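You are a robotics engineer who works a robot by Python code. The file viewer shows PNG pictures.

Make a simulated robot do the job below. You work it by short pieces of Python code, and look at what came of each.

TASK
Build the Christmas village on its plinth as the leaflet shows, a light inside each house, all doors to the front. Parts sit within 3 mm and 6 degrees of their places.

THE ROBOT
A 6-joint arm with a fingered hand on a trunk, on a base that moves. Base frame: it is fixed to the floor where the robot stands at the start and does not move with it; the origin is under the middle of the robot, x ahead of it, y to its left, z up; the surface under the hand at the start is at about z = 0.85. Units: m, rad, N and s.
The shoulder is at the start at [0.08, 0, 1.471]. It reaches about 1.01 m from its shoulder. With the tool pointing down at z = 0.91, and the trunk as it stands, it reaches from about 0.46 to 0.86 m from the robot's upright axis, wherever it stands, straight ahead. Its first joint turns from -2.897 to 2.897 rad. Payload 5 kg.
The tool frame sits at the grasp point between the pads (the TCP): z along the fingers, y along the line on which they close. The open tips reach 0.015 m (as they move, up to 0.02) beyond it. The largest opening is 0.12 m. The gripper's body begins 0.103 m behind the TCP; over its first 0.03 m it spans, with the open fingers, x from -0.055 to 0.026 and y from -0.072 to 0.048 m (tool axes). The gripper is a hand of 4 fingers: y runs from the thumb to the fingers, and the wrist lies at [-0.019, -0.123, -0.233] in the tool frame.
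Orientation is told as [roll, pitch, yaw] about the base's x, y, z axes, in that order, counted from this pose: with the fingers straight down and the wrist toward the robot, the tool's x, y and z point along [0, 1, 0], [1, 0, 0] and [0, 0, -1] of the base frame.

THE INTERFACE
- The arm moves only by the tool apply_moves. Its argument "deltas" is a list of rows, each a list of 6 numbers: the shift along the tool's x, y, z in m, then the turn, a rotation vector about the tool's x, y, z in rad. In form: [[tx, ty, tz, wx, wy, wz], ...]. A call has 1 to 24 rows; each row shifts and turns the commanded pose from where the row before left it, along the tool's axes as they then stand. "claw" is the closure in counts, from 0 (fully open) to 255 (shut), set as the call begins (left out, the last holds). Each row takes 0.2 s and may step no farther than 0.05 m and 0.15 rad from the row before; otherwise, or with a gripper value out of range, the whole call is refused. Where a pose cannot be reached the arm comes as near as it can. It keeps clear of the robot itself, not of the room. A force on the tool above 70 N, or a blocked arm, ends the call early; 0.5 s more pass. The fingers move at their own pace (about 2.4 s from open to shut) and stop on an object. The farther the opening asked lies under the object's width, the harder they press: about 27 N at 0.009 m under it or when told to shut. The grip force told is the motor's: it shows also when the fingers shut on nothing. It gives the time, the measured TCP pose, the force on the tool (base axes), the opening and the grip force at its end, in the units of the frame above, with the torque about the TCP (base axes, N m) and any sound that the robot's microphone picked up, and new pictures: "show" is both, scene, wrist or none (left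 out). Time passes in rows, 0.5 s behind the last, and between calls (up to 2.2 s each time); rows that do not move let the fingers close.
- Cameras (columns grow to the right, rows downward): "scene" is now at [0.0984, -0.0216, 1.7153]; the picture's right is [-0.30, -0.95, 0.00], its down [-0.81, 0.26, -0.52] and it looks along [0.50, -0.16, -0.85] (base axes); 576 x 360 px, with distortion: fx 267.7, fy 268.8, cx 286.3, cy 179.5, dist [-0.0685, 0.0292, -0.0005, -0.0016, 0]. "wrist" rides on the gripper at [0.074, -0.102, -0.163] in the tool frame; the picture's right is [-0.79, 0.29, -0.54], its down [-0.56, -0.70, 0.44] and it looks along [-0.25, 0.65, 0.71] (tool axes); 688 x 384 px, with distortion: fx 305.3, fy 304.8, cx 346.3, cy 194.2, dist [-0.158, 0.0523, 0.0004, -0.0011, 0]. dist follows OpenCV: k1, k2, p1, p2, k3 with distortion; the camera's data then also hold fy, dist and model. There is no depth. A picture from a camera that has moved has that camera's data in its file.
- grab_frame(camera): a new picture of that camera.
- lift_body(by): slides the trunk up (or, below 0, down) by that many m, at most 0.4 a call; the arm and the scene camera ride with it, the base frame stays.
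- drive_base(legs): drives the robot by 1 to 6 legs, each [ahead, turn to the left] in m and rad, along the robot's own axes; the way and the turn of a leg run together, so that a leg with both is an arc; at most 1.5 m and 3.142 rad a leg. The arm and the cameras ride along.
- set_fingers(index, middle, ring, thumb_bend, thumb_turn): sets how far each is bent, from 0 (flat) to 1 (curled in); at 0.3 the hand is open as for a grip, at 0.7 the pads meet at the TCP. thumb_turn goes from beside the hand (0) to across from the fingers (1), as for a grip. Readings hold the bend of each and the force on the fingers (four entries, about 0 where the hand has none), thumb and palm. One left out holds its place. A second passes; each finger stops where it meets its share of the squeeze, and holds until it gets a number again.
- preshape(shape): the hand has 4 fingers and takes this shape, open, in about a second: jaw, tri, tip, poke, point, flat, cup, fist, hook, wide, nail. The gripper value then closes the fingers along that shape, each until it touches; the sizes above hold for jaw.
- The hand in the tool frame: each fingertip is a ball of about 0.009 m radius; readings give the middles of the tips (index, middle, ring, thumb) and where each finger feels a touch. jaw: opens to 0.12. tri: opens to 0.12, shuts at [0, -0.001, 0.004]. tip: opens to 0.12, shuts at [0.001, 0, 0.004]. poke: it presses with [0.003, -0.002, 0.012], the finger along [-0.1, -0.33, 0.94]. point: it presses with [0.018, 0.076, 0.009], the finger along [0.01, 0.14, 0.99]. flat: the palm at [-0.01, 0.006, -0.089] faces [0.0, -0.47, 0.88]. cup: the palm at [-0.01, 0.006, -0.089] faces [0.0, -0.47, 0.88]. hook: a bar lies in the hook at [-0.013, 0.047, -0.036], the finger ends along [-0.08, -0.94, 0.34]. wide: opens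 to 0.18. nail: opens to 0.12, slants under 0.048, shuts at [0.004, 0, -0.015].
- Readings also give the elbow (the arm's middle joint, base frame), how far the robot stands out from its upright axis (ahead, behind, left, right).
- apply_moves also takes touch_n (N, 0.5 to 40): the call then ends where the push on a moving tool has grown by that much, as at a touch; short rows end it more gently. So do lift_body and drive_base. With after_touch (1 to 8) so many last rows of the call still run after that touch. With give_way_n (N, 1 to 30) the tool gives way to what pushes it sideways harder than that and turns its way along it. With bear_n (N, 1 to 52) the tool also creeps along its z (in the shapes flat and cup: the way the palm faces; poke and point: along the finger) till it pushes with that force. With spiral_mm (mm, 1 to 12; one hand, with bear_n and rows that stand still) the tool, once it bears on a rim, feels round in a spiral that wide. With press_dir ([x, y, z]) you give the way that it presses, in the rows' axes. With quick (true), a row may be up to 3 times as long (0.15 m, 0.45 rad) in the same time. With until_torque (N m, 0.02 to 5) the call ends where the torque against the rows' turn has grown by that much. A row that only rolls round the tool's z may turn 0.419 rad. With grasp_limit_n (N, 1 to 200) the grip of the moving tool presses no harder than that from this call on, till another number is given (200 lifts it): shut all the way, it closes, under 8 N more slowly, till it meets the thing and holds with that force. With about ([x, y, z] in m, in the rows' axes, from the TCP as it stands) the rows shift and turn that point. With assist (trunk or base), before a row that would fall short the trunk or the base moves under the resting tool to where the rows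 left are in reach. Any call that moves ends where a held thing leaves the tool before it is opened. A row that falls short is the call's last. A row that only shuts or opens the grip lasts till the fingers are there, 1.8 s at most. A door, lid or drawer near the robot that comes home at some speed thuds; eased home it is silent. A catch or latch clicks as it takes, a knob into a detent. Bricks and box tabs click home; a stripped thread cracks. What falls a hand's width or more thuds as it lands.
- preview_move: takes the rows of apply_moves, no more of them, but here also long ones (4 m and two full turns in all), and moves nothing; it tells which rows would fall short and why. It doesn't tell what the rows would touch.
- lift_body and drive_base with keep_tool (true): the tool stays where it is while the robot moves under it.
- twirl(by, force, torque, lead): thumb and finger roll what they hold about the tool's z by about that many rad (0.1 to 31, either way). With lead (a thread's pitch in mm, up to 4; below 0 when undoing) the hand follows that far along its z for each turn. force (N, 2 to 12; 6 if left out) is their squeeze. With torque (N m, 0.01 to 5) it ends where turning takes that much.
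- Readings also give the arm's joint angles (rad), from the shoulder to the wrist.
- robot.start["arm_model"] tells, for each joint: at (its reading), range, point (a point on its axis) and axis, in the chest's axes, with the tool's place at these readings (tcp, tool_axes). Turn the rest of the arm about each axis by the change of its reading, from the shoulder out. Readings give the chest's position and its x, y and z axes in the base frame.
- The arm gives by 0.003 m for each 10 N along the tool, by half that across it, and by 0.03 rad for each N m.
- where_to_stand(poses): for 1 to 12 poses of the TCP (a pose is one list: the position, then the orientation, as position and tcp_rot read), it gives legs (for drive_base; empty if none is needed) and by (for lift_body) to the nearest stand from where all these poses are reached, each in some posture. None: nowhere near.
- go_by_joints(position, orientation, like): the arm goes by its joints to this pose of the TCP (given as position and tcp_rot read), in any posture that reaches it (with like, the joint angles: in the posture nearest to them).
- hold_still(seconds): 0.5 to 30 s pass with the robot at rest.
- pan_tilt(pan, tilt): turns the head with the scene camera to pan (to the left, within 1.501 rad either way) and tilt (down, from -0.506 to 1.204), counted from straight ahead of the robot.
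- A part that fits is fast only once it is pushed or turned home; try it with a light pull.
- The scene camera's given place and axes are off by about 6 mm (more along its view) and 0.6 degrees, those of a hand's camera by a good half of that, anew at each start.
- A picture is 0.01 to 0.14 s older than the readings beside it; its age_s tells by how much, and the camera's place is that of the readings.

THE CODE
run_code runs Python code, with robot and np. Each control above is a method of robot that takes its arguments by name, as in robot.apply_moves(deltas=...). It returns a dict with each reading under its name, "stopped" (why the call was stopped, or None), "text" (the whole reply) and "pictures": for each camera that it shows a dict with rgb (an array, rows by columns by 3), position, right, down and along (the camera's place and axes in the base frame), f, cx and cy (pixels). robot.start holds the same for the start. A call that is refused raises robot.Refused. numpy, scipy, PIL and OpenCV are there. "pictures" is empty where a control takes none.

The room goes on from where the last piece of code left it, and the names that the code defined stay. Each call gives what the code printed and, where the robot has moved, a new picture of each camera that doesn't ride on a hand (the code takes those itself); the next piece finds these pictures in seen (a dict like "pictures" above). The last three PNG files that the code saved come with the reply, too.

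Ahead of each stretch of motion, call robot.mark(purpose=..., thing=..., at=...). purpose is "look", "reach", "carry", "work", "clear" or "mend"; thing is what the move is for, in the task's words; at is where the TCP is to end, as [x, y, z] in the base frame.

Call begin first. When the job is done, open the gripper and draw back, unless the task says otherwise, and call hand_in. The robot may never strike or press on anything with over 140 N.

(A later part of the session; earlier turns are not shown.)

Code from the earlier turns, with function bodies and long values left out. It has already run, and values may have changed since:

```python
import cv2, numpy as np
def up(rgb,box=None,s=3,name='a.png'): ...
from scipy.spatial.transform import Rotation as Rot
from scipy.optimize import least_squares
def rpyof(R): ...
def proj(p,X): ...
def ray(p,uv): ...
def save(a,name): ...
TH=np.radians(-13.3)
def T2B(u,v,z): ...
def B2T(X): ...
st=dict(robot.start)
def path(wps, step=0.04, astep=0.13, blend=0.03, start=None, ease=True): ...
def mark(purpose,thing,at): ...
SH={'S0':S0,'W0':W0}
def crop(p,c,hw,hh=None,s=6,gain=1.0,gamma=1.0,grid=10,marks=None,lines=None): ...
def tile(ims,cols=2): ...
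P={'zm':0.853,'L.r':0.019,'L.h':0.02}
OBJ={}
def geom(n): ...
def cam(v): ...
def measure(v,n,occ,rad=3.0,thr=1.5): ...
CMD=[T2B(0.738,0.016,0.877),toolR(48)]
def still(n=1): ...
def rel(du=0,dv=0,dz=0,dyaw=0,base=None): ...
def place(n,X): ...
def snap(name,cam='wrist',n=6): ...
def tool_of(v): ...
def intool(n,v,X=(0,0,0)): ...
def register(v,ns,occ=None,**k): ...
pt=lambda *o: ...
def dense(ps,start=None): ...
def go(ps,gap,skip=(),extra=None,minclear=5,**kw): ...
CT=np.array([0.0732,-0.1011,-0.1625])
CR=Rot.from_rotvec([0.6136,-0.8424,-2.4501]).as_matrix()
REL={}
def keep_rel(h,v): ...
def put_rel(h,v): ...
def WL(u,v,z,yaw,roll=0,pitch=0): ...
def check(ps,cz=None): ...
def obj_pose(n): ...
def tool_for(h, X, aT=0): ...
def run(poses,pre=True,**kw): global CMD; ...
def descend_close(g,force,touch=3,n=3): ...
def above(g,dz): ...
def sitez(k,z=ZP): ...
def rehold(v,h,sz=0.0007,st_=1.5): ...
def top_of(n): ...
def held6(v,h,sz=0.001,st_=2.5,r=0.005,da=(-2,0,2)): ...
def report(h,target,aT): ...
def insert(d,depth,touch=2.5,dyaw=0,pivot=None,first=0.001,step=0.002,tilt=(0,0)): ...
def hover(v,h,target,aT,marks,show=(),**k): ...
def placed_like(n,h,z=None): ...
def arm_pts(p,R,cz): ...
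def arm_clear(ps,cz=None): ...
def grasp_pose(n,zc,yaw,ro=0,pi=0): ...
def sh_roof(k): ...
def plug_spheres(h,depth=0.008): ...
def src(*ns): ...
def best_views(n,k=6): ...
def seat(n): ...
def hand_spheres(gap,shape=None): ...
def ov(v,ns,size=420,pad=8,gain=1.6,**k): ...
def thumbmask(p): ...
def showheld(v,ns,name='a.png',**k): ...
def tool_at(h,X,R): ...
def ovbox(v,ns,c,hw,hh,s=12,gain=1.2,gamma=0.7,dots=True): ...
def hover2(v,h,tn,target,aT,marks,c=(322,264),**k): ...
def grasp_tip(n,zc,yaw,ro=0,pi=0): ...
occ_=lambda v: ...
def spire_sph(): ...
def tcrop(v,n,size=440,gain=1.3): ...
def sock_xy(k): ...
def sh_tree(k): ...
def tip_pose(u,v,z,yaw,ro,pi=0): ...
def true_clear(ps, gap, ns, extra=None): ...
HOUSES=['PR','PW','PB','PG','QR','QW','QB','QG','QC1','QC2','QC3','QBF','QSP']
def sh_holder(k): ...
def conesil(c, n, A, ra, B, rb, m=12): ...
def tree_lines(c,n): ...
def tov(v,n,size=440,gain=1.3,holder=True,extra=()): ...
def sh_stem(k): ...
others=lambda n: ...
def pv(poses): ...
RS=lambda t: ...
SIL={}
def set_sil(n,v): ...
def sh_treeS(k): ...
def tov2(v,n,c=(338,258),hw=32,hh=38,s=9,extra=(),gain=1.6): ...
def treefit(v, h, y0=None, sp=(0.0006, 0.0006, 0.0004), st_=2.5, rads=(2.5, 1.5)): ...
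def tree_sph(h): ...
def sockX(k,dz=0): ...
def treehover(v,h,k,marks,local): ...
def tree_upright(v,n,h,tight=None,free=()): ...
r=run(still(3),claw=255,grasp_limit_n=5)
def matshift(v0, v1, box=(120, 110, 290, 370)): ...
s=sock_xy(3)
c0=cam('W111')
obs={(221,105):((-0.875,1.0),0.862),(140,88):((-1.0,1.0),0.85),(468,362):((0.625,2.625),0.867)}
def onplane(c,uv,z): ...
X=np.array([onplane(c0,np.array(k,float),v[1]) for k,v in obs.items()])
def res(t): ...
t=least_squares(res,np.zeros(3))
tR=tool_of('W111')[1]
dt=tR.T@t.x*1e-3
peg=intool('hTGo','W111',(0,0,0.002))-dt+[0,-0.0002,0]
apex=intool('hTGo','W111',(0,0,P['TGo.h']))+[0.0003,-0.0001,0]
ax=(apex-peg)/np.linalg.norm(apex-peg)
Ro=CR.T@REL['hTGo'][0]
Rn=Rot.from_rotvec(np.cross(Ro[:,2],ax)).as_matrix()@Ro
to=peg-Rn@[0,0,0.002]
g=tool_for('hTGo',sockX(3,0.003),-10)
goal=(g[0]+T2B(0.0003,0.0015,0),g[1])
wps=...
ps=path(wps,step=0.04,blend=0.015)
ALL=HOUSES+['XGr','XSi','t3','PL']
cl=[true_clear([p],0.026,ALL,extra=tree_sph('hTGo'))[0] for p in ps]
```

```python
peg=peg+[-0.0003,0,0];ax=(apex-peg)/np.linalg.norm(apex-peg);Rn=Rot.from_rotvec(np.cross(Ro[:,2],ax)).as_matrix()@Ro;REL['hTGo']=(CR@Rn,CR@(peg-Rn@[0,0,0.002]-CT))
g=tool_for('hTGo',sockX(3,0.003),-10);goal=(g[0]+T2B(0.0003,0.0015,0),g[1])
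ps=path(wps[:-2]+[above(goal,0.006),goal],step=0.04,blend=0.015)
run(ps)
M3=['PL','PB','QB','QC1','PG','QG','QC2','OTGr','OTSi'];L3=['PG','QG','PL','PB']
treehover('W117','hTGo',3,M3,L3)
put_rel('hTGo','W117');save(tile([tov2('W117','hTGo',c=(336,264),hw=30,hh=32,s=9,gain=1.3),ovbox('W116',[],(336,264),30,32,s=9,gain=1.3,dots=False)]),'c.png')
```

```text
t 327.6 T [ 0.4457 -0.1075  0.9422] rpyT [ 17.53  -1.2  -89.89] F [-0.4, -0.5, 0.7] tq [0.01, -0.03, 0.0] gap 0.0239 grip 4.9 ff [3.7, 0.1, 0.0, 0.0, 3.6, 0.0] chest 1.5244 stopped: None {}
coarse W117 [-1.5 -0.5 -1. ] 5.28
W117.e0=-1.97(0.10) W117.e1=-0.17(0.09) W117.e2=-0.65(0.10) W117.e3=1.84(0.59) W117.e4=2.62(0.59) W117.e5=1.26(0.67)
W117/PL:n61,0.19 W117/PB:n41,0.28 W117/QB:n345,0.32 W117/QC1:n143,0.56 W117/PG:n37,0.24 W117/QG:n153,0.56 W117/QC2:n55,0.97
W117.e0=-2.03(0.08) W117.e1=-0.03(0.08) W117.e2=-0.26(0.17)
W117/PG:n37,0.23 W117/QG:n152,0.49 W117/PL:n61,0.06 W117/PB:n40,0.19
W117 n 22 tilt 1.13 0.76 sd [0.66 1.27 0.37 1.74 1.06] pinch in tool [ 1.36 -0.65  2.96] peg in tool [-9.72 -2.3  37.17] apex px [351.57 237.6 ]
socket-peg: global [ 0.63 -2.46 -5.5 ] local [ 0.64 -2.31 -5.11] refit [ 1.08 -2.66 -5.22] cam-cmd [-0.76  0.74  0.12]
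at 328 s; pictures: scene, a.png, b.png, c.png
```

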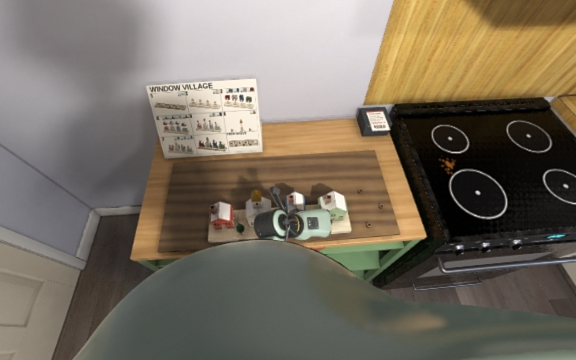

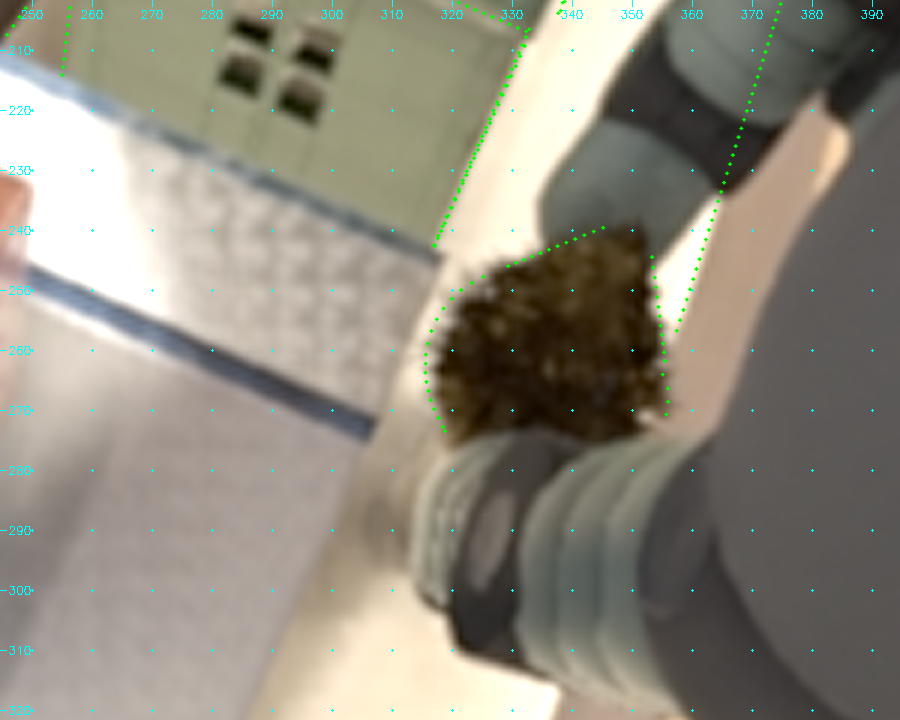

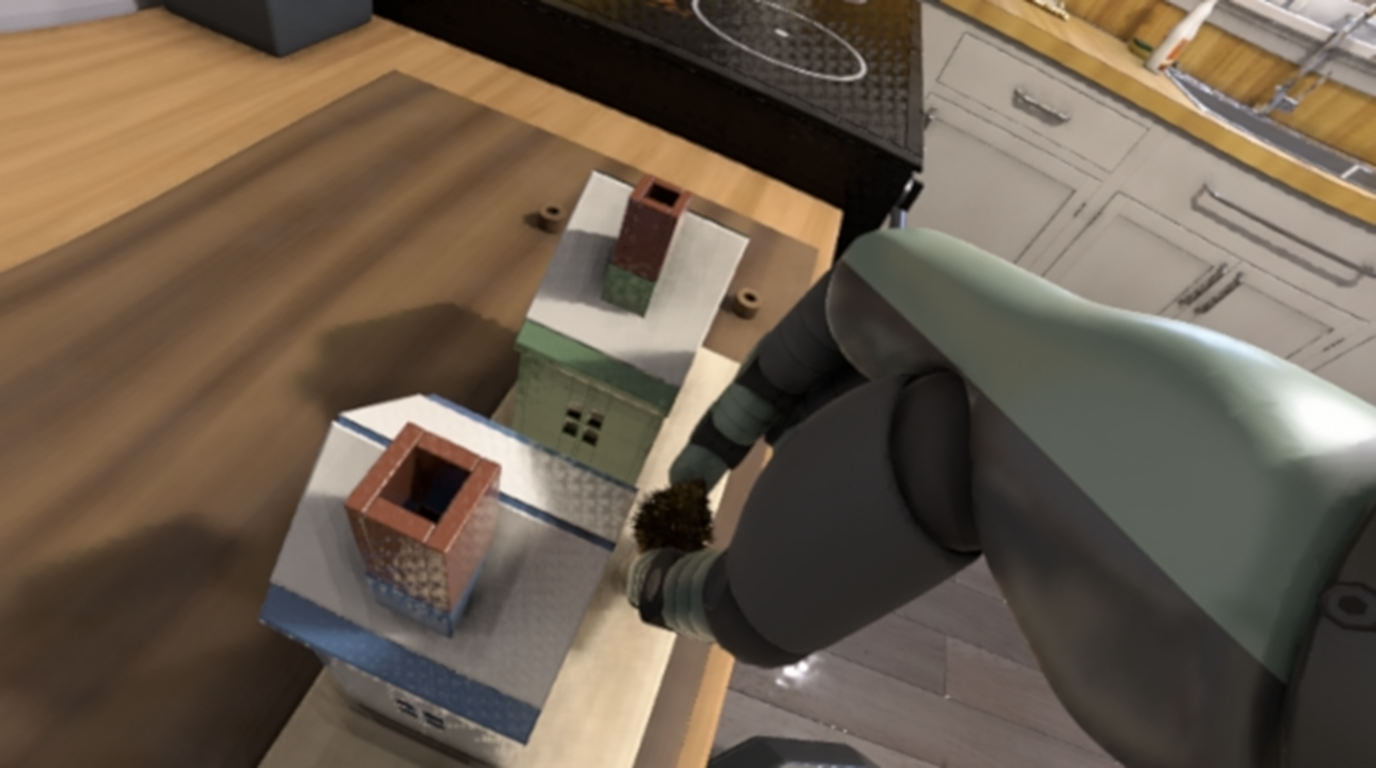

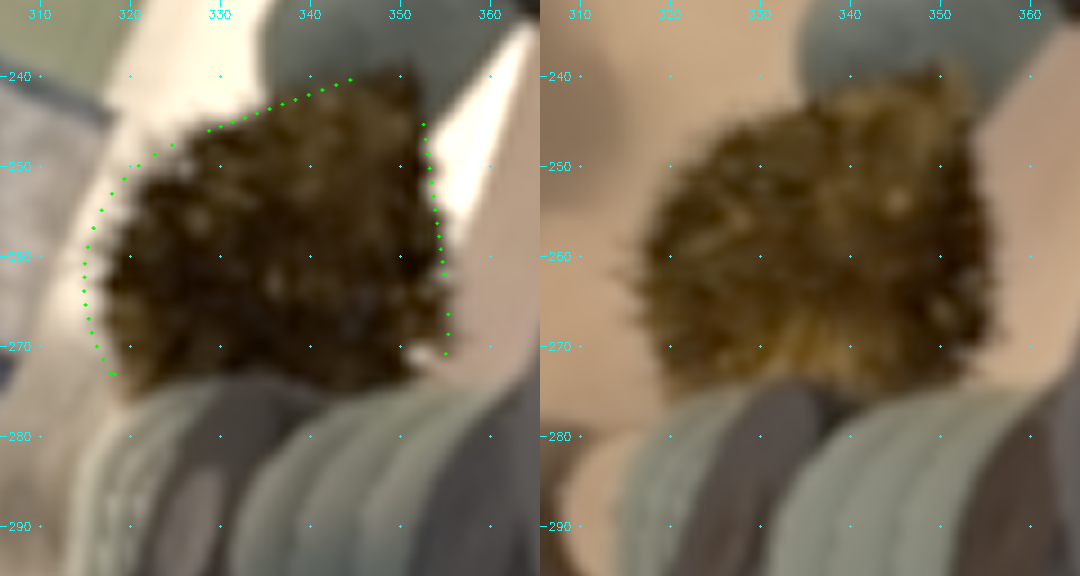

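```python
run([rel(du=0.0009,dv=-0.0025,dz=-0.0013)])
treehover('W118','hTGo',3,M3,L3)
```

```text
t 328.2 T [ 0.4471 -0.1096  0.939 ] rpyT [ 17.53  -1.09 -89.89] F [0.0, -0.3, 0.0] tq [0.01, 0.01, -0.02] gap 0.0239 grip 4.9 ff [3.6, 0.1, 0.0, 0.1, 3.4, 0.0] chest 1.5244 stopped: None {}
coarse W118 [-0.5  0.   1. ] 5.09
W118.e0=-0.69(0.09) W118.e1=-0.28(0.08) W118.e2=0.34(0.09) W118.e3=-1.49(0.57) W118.e4=3.06(0.57) W118.e5=1.23(0.67)
W118/PL:n61,0.20 W118/PB:n33,0.14 W118/QB:n338,0.31 W118/QC1:n147,0.52 W118/PG:n34,0.28 W118/QG:n154,0.59 W118/QC2:n52,1.00
W118.e0=-0.77(0.08) W118.e1=-0.00(0.08) W118.e2=0.62(0.17)
W118/PG:n34,0.31 W118/QG:n155,0.47 W118/PL:n60,0.05 W118/PB:n33,0.19
W118 n 22 tilt 1.13 0.13 sd [0.66 1.28 0.37 1.72 1.05] pinch in tool [ 1.4  -0.54  2.98] peg in tool [-9.31 -1.96 37.32] apex px [351.92 237.87]
socket-peg: global [-0.05  0.21 -3.92] local [-0.01  0.18 -3.52] refit [-0.02  0.17 -3.63] cam-cmd [-1.02  0.58 -0.17]
at 328 s; pictures: scene, a.png, b.png
```

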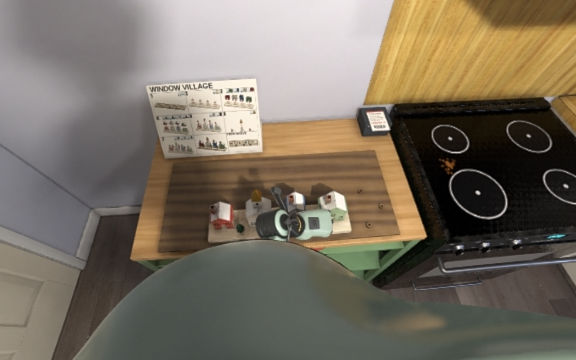

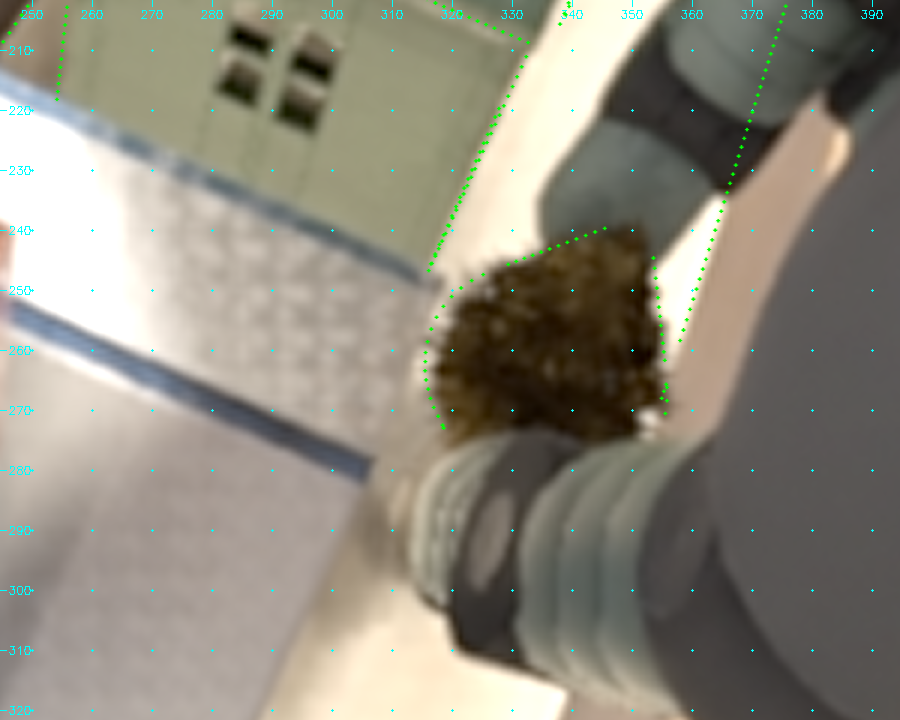

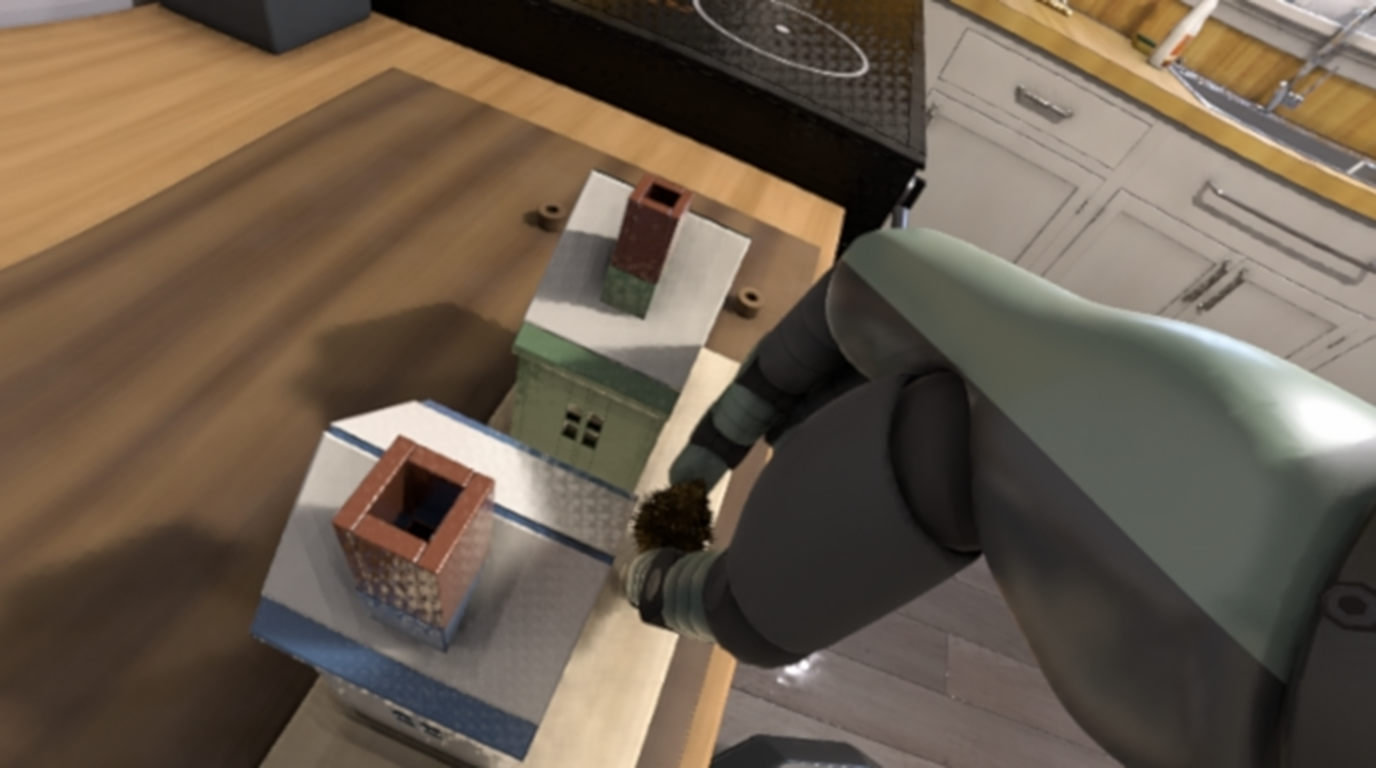

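```python
r=insert([0.0002,0.0001],0.018,touch=2.5,first=0.001,step=0.0015)
treehover('W119','hTGo',3,M3,L3)
```

```text
t 330.5 T [ 0.4471 -0.1099  0.9304] rpyT [ 17.53  -1.2  -89.89] F [0.8, 0.1, 0.3] tq [-0.03, -0.02, -0.02] gap 0.0241 grip 5.1 ff [3.2, 0.0, 0.1, 0.0, 3.1, 0.0] chest 1.5244 stopped: stopped in row 9: the force on the tool changed by as much as was asked; the commanded pose now lies on the row's line, as far along as the tool got {}
sync [ 0.447  -0.1116  0.9309] vs old [0.44 0.46 9.18] [0.12 0.02 0.01] rms 1.02
[[0.0022, 0.0185, 0.0041], [-0.0116, -0.0035, -0.0665], [-0.0329, -0.0059, -0.0769], [0.0001, -0.0182, 0.0032]] [[0.0006, 0.0114, 0.0046], None, None, [0.0008, -0.0108, 0.0063]]
coarse W119 [ 0.  -1.5  0. ] 5.18
W119.e0=-0.33(0.08) W119.e1=-1.79(0.07) W119.e2=-0.27(0.08) W119.e3=-1.03(0.54) W119.e4=2.58(0.56) W119.e5=1.29(0.64)
W119/PL:n62,0.19 W119/PB:n32,0.22 W119/QB:n335,0.29 W119/QC1:n163,0.50 W119/PG:n29,0.33 W119/QG:n150,0.55 W119/QC2:n56,0.88 W119/OTGr:n2,0.91
W119.e0=-0.41(0.07) W119.e1=-1.55(0.07) W119.e2=-0.09(0.15)
W119/PG:n27,0.25 W119/QG:n145,0.41 W119/PL:n62,0.06 W119/PB:n32,0.11
W119 n 18 tilt 1.81 3.0 sd [0.91 1.38 0.38 1.84 1.24] pinch in tool [ 1.71 -1.5   3.34] peg in tool [-10.64  -3.7   37.09] apex px [348.92 237.4 ]
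socket-peg: global [-1.16  1.09  4.07] local [-1.14  1.02  4.37] refit [ 0.23 -0.75  4.48] cam-cmd [-0.57 -0.76  0.75]
at 330 s; pictures: scene, a.png, b.png
```

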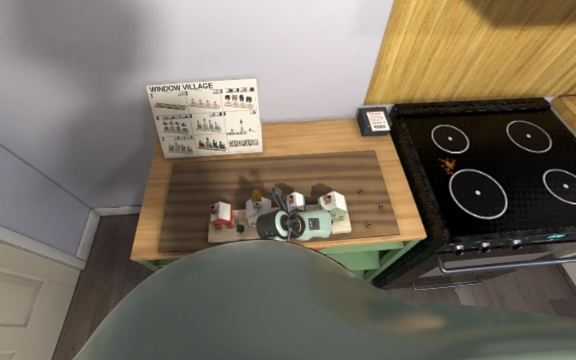

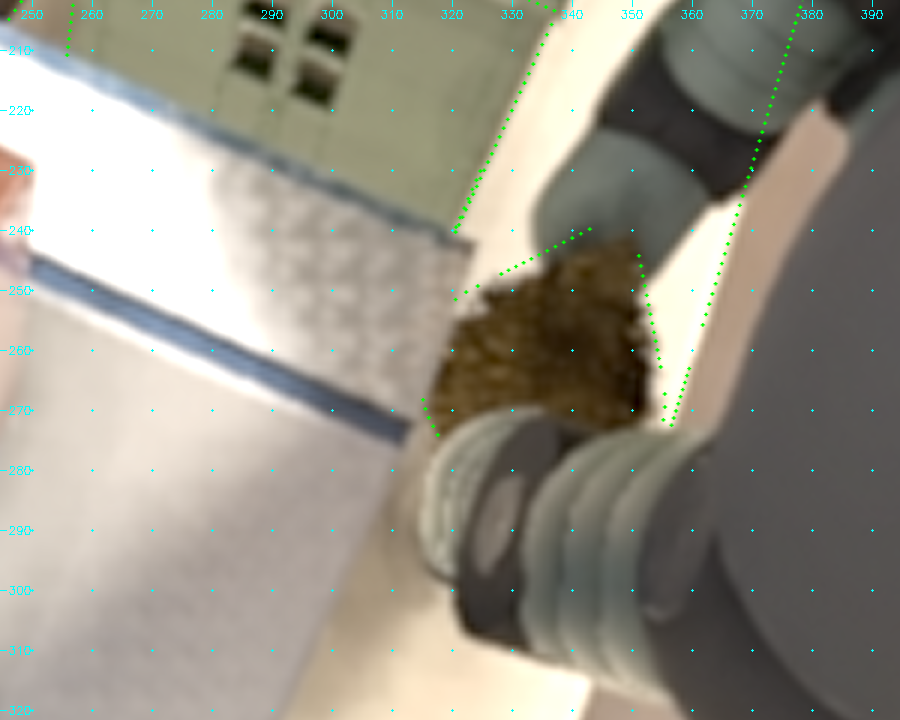

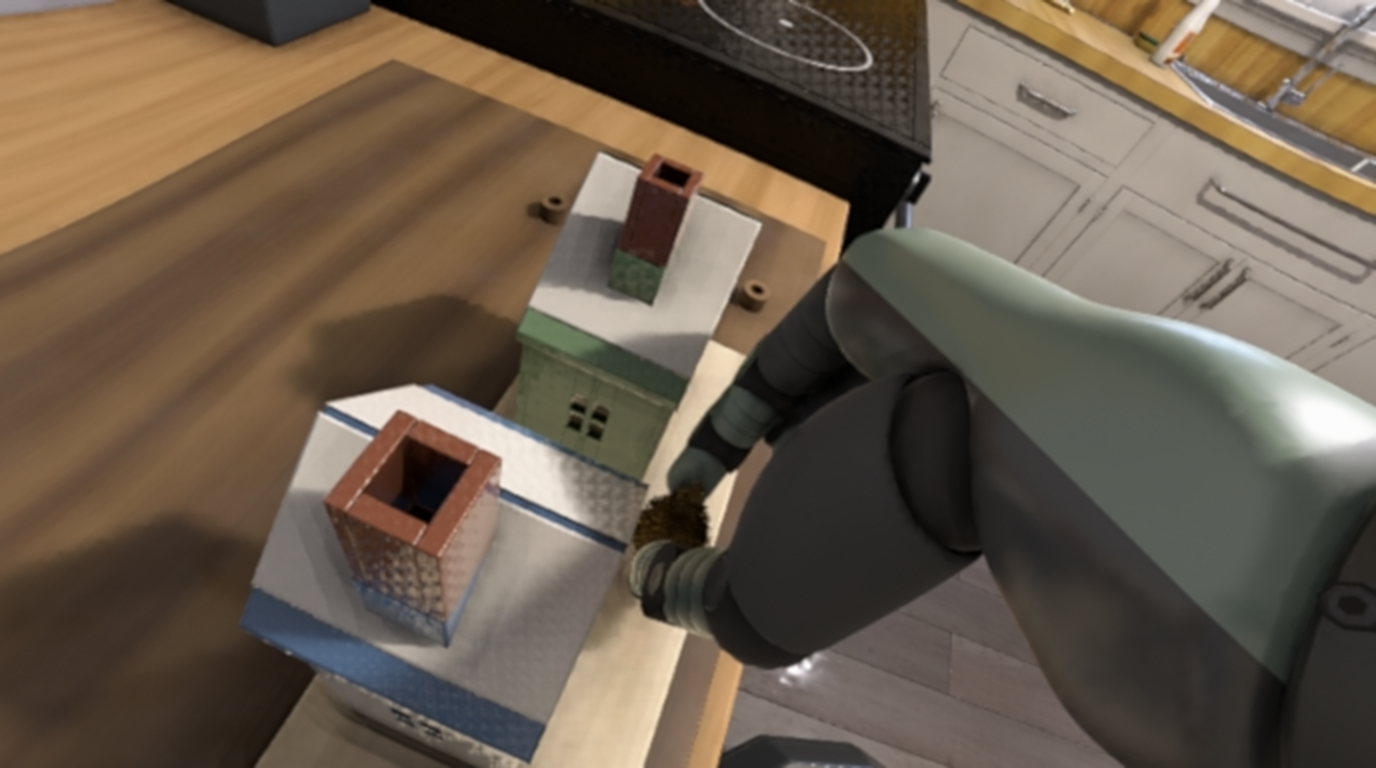

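```python
mark('clear','gold tree',CMD[0]+T2B(-0.02,0,0.04))
run(still(1),claw=158);TIGHT=None
snap('W120',n=10);SH['W120']['tight']=SH['W94']['tight']
register('W120',M3)
OBJ['XGo']=('treeS','TGo');s=sock_xy(3);P['XGo.u'],P['XGo.v'],P['XGo.a'],P['XGo.z']=s[0],s[1],0,0.885;set_sil('XGo','W120')
save(tile([ovbox('W120',['XGo','t3'],(336,266),30,32,s=10,gain=1.3),ovbox('W120',[],(336,266),30,32,s=10,gain=1.5,dots=False)]),'a.png')
```

```text
t 332.2 T [ 0.4472 -0.1101  0.9299] rpyT [ 17.53  -1.2  -89.89] F [-0.2, 0.2, -0.3] tq [-0.02, -0.01, 0.01] gap 0.043 grip 0.2 ff [0.0, 0.1, 0.0, 0.1, 0.1, 0.0] chest 1.5244 stopped: None {}
coarse W120 [ 0.  -1.5  0. ] 5.36
W120.e0=-0.20(0.09) W120.e1=-1.70(0.08) W120.e2=-0.24(0.08) W120.e3=-0.96(0.56) W120.e4=2.54(0.57) W120.e5=1.34(0.65)
W120/PL:n66,0.22 W120/PB:n30,0.23 W120/QB:n329,0.29 W120/QC1:n112,0.44 W120/PG:n28,0.34 W120/QG:n150,0.54 W120/QC2:n56,0.94 W120/OTGr:n2,0.54
at 332 s; pictures: scene, a.png
```

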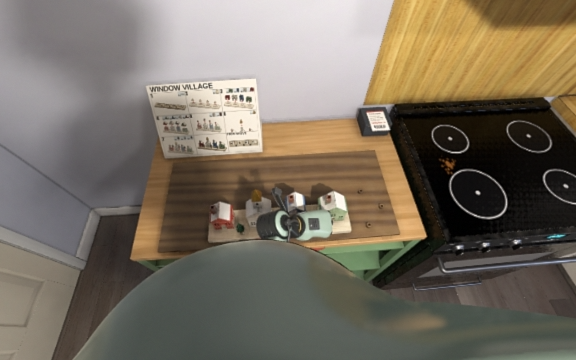

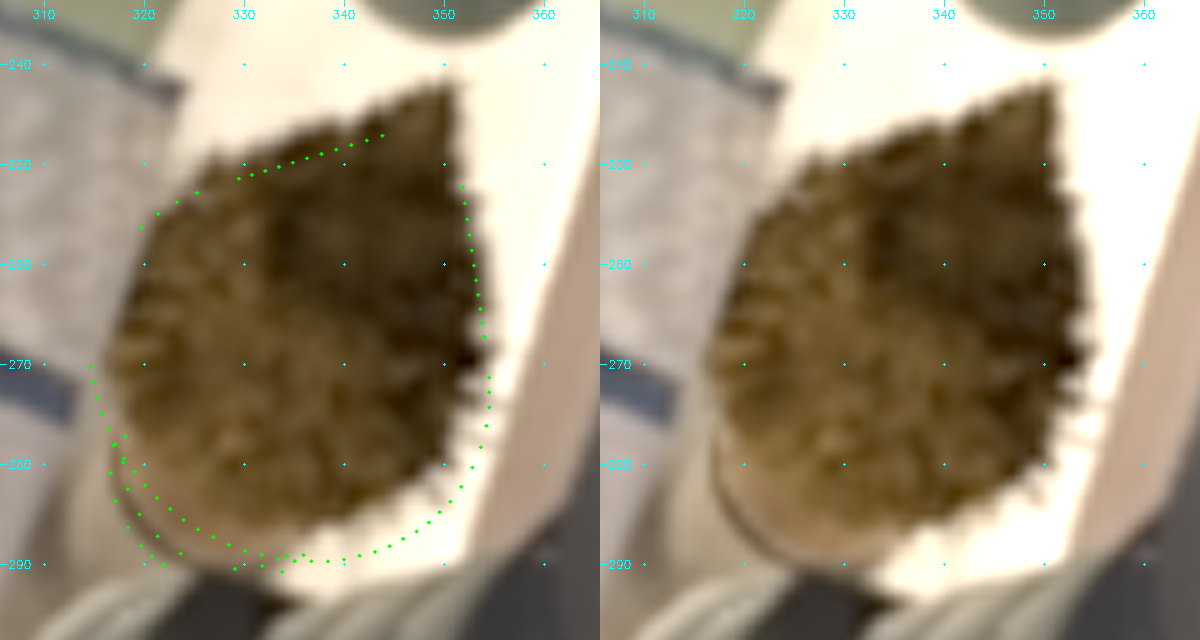

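```python
OBJ['XGo']=('tree','TGo')
c0=B2T(CMD[0])
w_clear=[WL(0.438,c0[1],0.955,-90,-16),WL(0.425,c0[1]-0.004,0.985,-88,-12)]
pc=path(w_clear,step=0.02,blend=0.008)
ALL=HOUSES+['XGr','XSi','XGo','PL']
print(pv(pc),true_clear(dense(pc),0.043,ALL))
def view_of(pose):
    c=dict(cam('W120'));R=CR@pose[1].T;c['position']=pose[0]+pose[1]@CT;c['right'],c['down'],c['along']=R;return c
for fin in [(0.40,-0.26,1.06,10,0,0),(0.38,-0.27,1.06,15,0,0),(0.38,-0.30,1.05,25,0,0),(0.36,-0.30,1.05,10,0,0),(0.38,-0.28,1.08,20,-10,0)]:
    F=WL(*fin);pr=path([WL(0.41,-0.16,1.04,-60,-8),F],start=pc[-1],step=0.045,astep=0.14)
    c=view_of(F);print(fin,len(pr),pv(pc+pr),check(pr),true_clear(pr,0.12,ALL)[:2],[np.round(proj(c,sockX(k,0.02)[None])[0]).tolist() for k in (1,2,3)])
```

```text
ok [('PG', np.float64(6.2)), ('QG', np.float64(6.6)), ('XGo', np.float64(8.4))]
(0.4, -0.26, 1.06, 10, 0, 0) 14 ok (0.148, 0.3054) [('QG', np.float64(18.6)), ('PG', np.float64(37.1))] [[12.0, 13.0], [115.0, 103.0], [189.0, 173.0]]
(0.38, -0.27, 1.06, 15, 0, 0) 14 ok (0.079, 0.2976) [('QG', np.float64(18.9)), ('PG', np.float64(37.3))] [[73.0, 8.0], [146.0, 87.0], [208.0, 155.0]]
(0.38, -0.3, 1.05, 25, 0, 0) 16 ok (0.019, 0.2509) [('QG', np.float64(18.6)), ('PG', np.float64(37.1))] [[129.0, -9.0], [177.0, 62.0], [222.0, 129.0]]
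(0.36, -0.3, 1.05, 10, 0, 0) 14 ok (0.111, 0.2865) [('QG', np.float64(18.6)), ('PG', np.float64(37.1))] [[20.0, -29.0], [121.0, 60.0], [191.0, 126.0]]
(0.38, -0.28, 1.08, 20, -10, 0) 15 would fall short: row 18, 19 (row 18: joint 5 at its end (1 is at the shoulder); short by 0.009 m and 0.087 rad; no clear posture reaches the last pose from here; it does with the base -0.1 m ahead and 0.0 to the left; it does wit (-0.087, 0.2516) [('QG', np.float64(18.7)), ('PG', np.float64(37.2))] [[126.0, 68.0], [177.0, 124.0], [229.0, 179.0]]
at 332 s; pictures: scene
```

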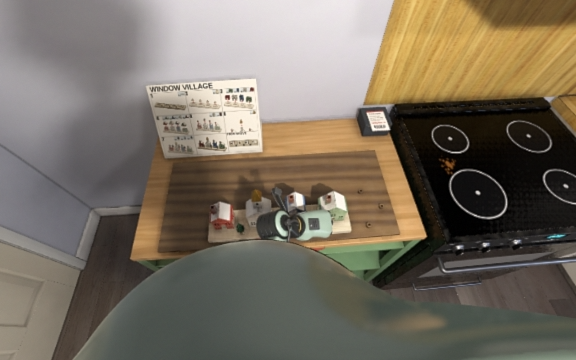

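```python
for fin in [(0.40,-0.28,1.09,14,0,0),(0.39,-0.275,1.075,14,0,0),(0.38,-0.27,1.06,15,0,0)]:
    F=WL(*fin);pr=path([WL(0.412,-0.16,1.05,-60,-8),F],start=pc[-1],step=0.045,astep=0.14)
    if pv(pc+pr)=='ok' and check(pr)[0]>0.03: break
print(fin,check(pr),true_clear(dense(pc+pr)[len(dense(pc)):],0.08,ALL),true_clear([F],0.12,ALL),arm_clear(pr))
mark('clear','gold tree',F[0])
run(pc)
snap('W121',n=10)
go(pr,0.06,claw=0)
snap('W122',n=10);snap('S122',cam='scene',n=10)
up(SH['W122']['rgb'],None,2,'a.png')
save(crop(cam('S122'),np.array([285,208]),85,35,s=8,gamma=0.9,gain=1.0,grid=50),'b.png')
```

```text
(0.4, -0.28, 1.09, 14, 0, 0) (0.044, 0.2976) [('QG', np.float64(20.0)), ('QB', np.float64(32.3)), ('PB', np.float64(34.2))] [('QG', np.float64(104.4)), ('QC2', np.float64(107.1)), ('PG', np.float64(126.6))] [('XSi', 80), ('QBF', 108)]
t 333.4 T [ 0.4259 -0.1152  0.986 ] rpyT [ 12.15   0.17 -87.77] F [0.0, 0.1, 0.2] tq [0.02, 0.0, -0.04] gap 0.0433 grip 0.1 ff [0.0, 0.0, 0.0, 0.1, 0.0, 0.0] chest 1.5244 stopped: None {}
rows 14 clear [('QG', 19), ('PG', 25), ('XSi', 25), ('QB', 31)] ik (0.044, 0.2976)
t 336.7 T [ 0.3986 -0.2803  1.0891] rpyT [ 0.11  0.06 14.16] F [0.3, -0.3, -0.2] tq [-0.01, -0.01, 0.0] gap 0.1197 grip 0.0 ff [0.0, 0.0, 0.0, 0.0, 0.1, 0.0] chest 1.5244 stopped: None {}
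at 337 s; pictures: scene, a.png, b.png
```

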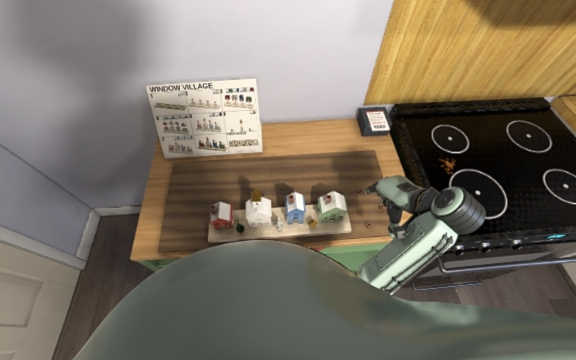

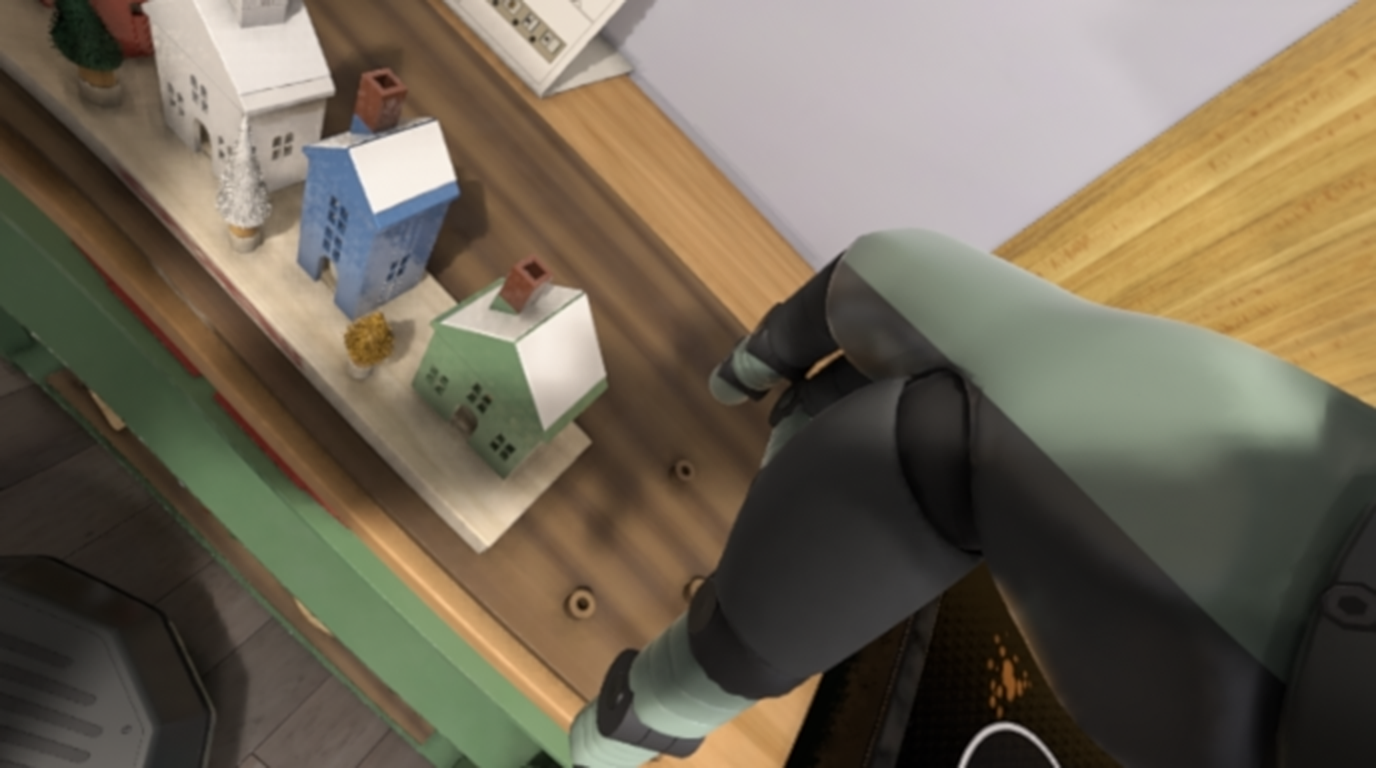

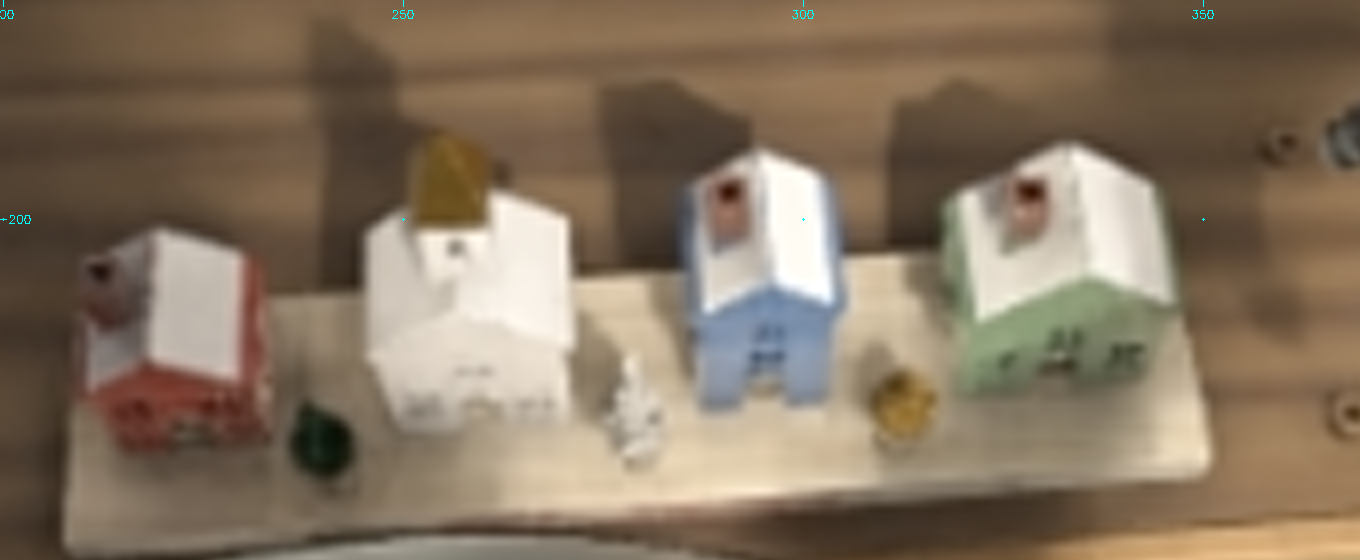

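```python
register('W121',['PL','PB','QB','QC1','PG','QG','QC2']);register('W122',['PL','PB','QB','PG','QG','PW','QW','QC1','QC2'])
ims=[tov('W122',n,holder=False,extra=[t],size=460,gain=1.3) for n,t in (('XGr','t1'),('XSi','t2'),('XGo','t3'))]+[tov('W121','XGo',holder=False,extra=['t3'],size=460)]
def raw(v,k,z=0.012,hw=22,hh=26,s=9): return ovbox(v,[],proj(cam(v),sockX(k,z)[None])[0],hw,hh,s=s,gain=1.3,dots=False)
save(tile(ims,4),'a.png');save(tile([raw('W122',1,0.005,18,20,11),raw('W122',2,0.005,18,20,11),raw('W122',3,0.012,18,22,11),raw('W121',3,0.02,24,26,9)],4),'b.png')
save(ov('W122',['PL','PW','QW','PB','QB','QC1','PG','QG','QC2'],size=1300,gain=1.0),'c.png')
```

```text
coarse W121 [ 1.5 -0.5 -1. ] 4.97
W121.e0=0.67(0.16) W121.e1=-0.39(0.15) W121.e2=-0.46(0.13) W121.e3=-0.22(0.70) W121.e4=1.94(0.70) W121.e5=1.04(0.72)
W121/PL:n90,0.13 W121/PB:n40,0.35 W121/QB:n304,0.34 W121/QC1:n62,0.51 W121/PG:n62,0.71 W121/QG:n183,0.58 W121/QC2:n41,1.06
coarse W122 [0.5 0.5 1. ] 4.72
W122.e0=0.55(0.31) W122.e1=0.32(0.35) W122.e2=0.22(0.32) W122.e3=-1.07(0.86) W122.e4=0.29(0.89) W122.e5=-0.68(0.59)
W122/PL:n244,0.18 W122/PB:n59,0.19 W122/QB:n106,0.50 W122/PG:n50,0.39 W122/QG:n129,0.32 W122/PW:n65,0.29 W122/QW:n83,0.28 W122/QC1:n18,0.39 W122/QC2:n31,0.69
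at 337 s; pictures: a.png, b.png, c.png
```

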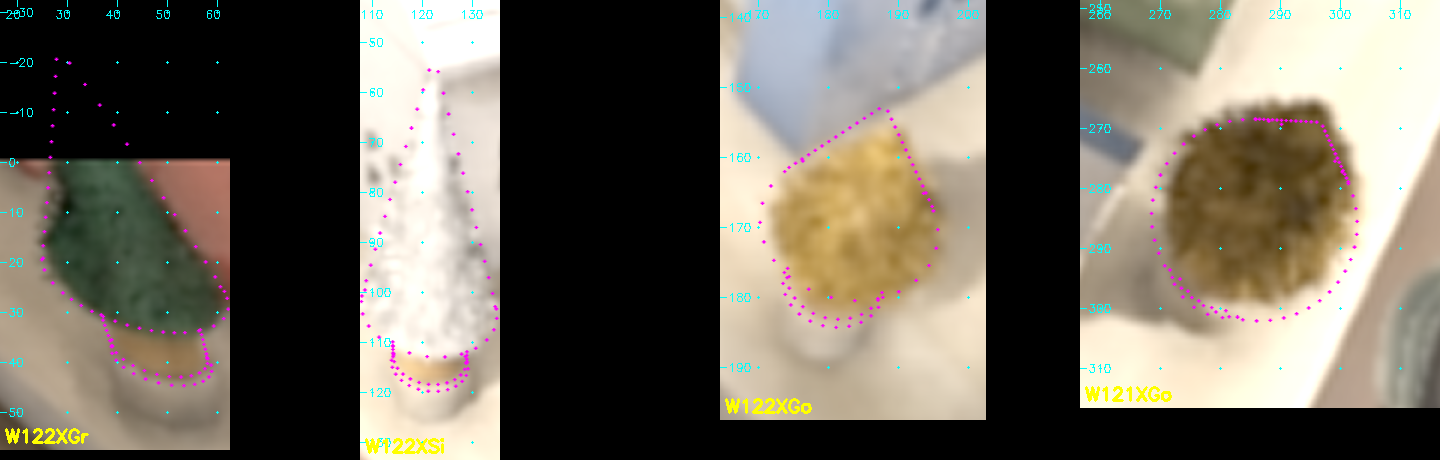

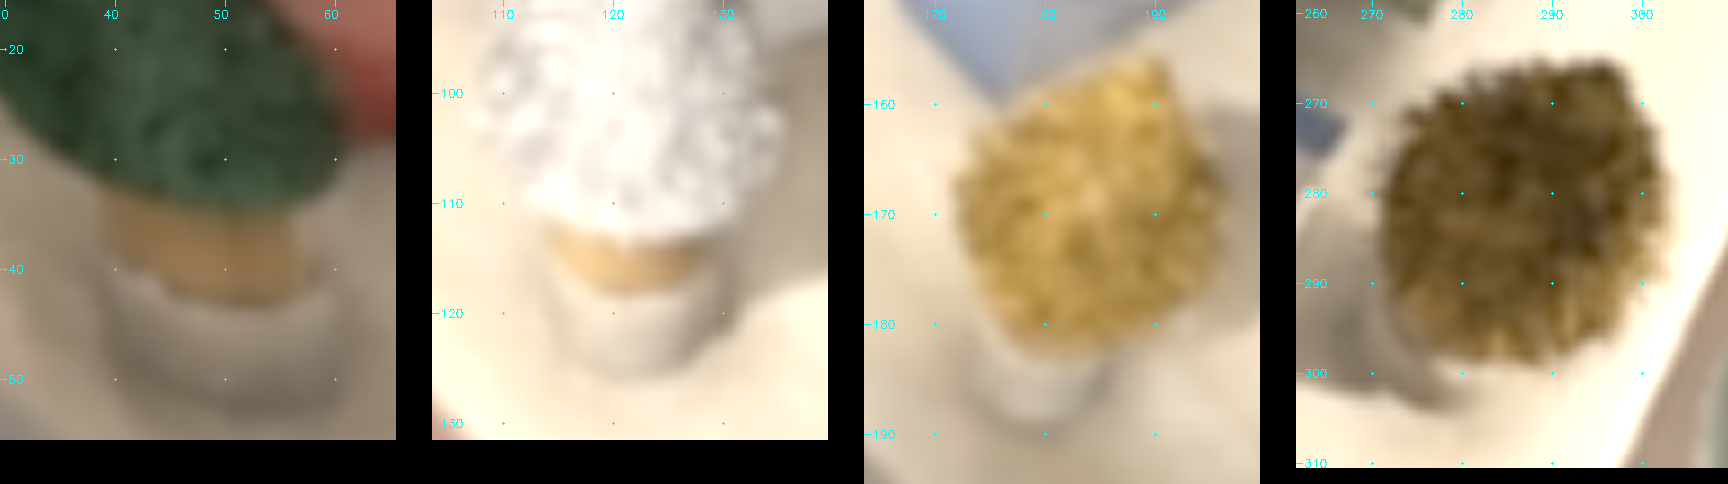

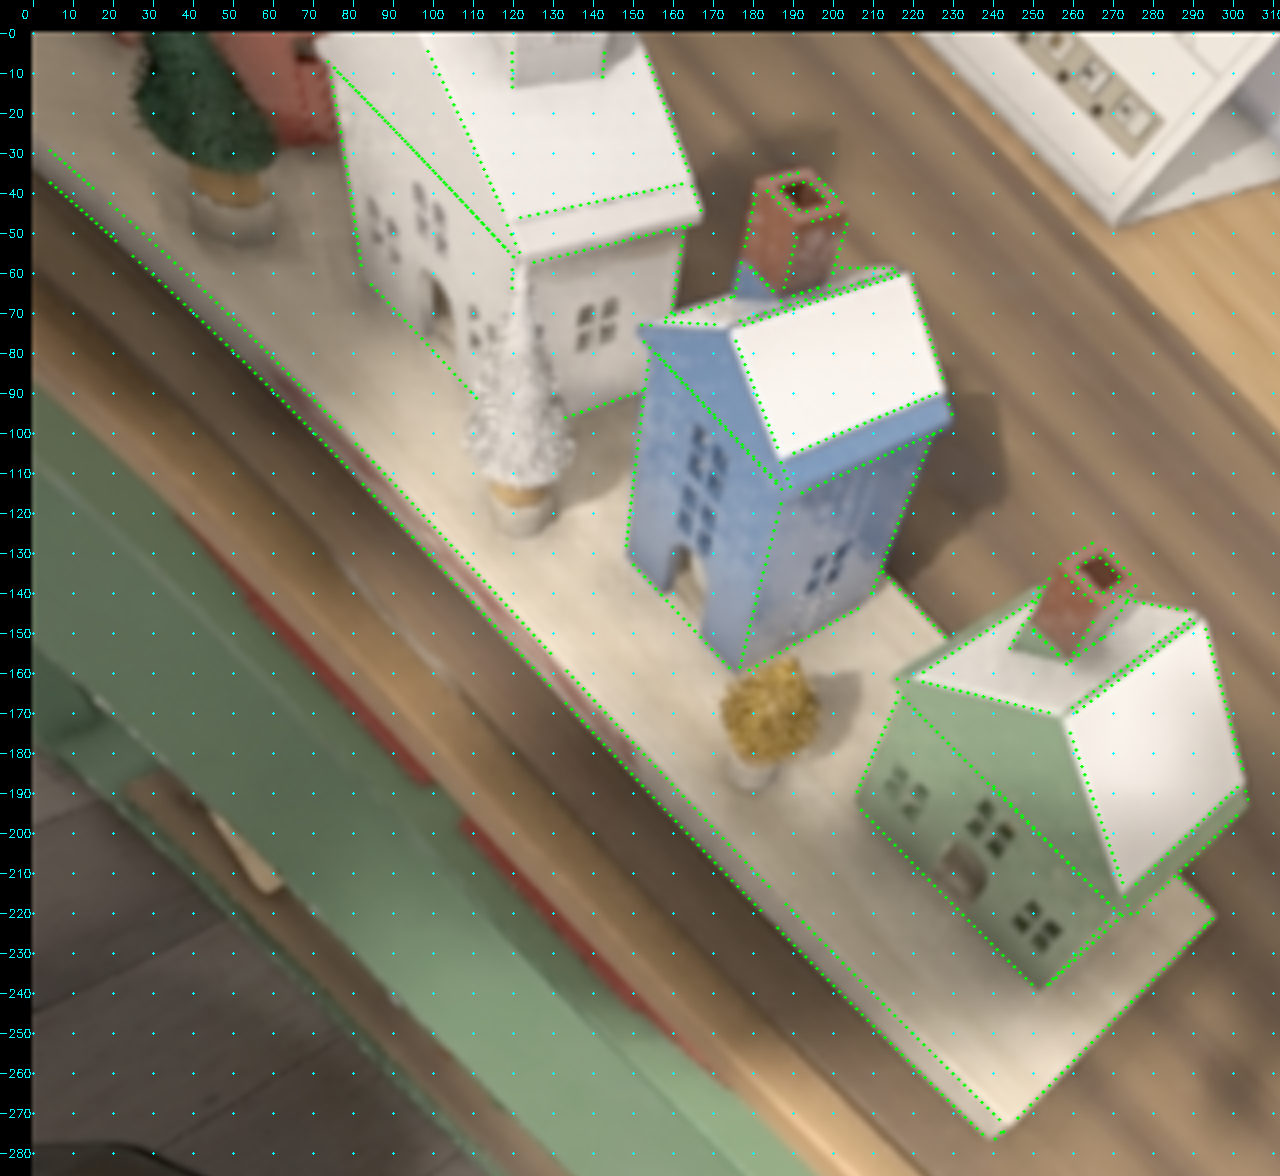

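```python
A=pt(('W120',(350.4,242.3)),('W121',(297.3,265.6)),('W122',(189.6,155.6)));print(A)
OBJ['XGo']=('treeS','TGo');P['XGo.tx']=P['XGo.ty']=0.
vs=['W120','W121','W122'];keys=['XGo.u','XGo.v','XGo.z','XGo.tx','XGo.ty'];sc=np.array([1e-3,1e-3,1e-3,1,1]);s=sock_xy(3)
P['XGo.u'],P['XGo.v'],P['XGo.z'],P['XGo.tx']=s[0],s[1]+0.0003,0.885,2.0
for rad in (3,2,1.5):
    Ms=[]
    for v in vs:
        set_sil('XGo',v);SH[v]['heldmode']=(v=='W120');Ms.append((measure(v,'XGo',['XGo','QB','PB'],rad),SIL['TGo']));SH[v]['heldmode']=False
    x0=np.array([P[k] for k in keys]);r0=P['TGo.r']
    def res(x):
        for k,y in zip(keys,x0+x[:5]*sc): P[k]=y
        P['TGo.r']=r0+x[5]*1e-3;out=[]
        for m,sil in Ms:
            SIL['TGo']=sil;E=geom('XGo')[0];r=((proj(cam(m['v']),E[m['I'],0]*(1-m['T'])+E[m['I'],1]*m['T'])-m['m'])*m['nr']).sum(1);out.append(r/(1+(r/0.8)**2)**0.25*m['w']/0.9)
        return np.r_[np.concatenate(out),x[5]/1.0]
    f=least_squares(res,np.zeros(6),jac='3-point');res(f.x)
sd=np.sqrt(np.diag(np.linalg.inv(f.jac.T@f.jac)))
print({k:round(P[k],4) for k in keys+['TGo.r']},np.round(sd,2))
for z in (0,0.0137,0.035,P['TGo.h']): print(z,np.round((B2T(place('XGo',np.array([0,0,z])))-[s[0],s[1],0.885+z])*1000,2))
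ims=[]
for v in vs: set_sil('XGo',v);ims.append(ovbox(v,['XGo','t3'],proj(cam(v),sockX(3,0.02)[None])[0],26,30,s=9,gain=1.2))
save(tile(ims,3),'a.png')
```

```text
([0.448, -0.1134, 0.9517], np.float64(0.7))
{'XGo.u': np.float64(0.4486), 'XGo.v': np.float64(-0.1087), 'XGo.z': np.float64(0.885), 'XGo.tx': np.float64(5.3349), 'XGo.ty': np.float64(-0.7606), 'TGo.r': np.float64(0.0142)} [0.37 0.47 0.4  0.78 0.61 0.14]
0 [ 0.98  1.52 -0.02]
0.0137 [ 0.8   0.25 -0.08]
0.035 [ 0.52 -1.73 -0.17]
0.06716177007579516 [ 0.09 -4.72 -0.31]
at 337 s; pictures: a.png
```

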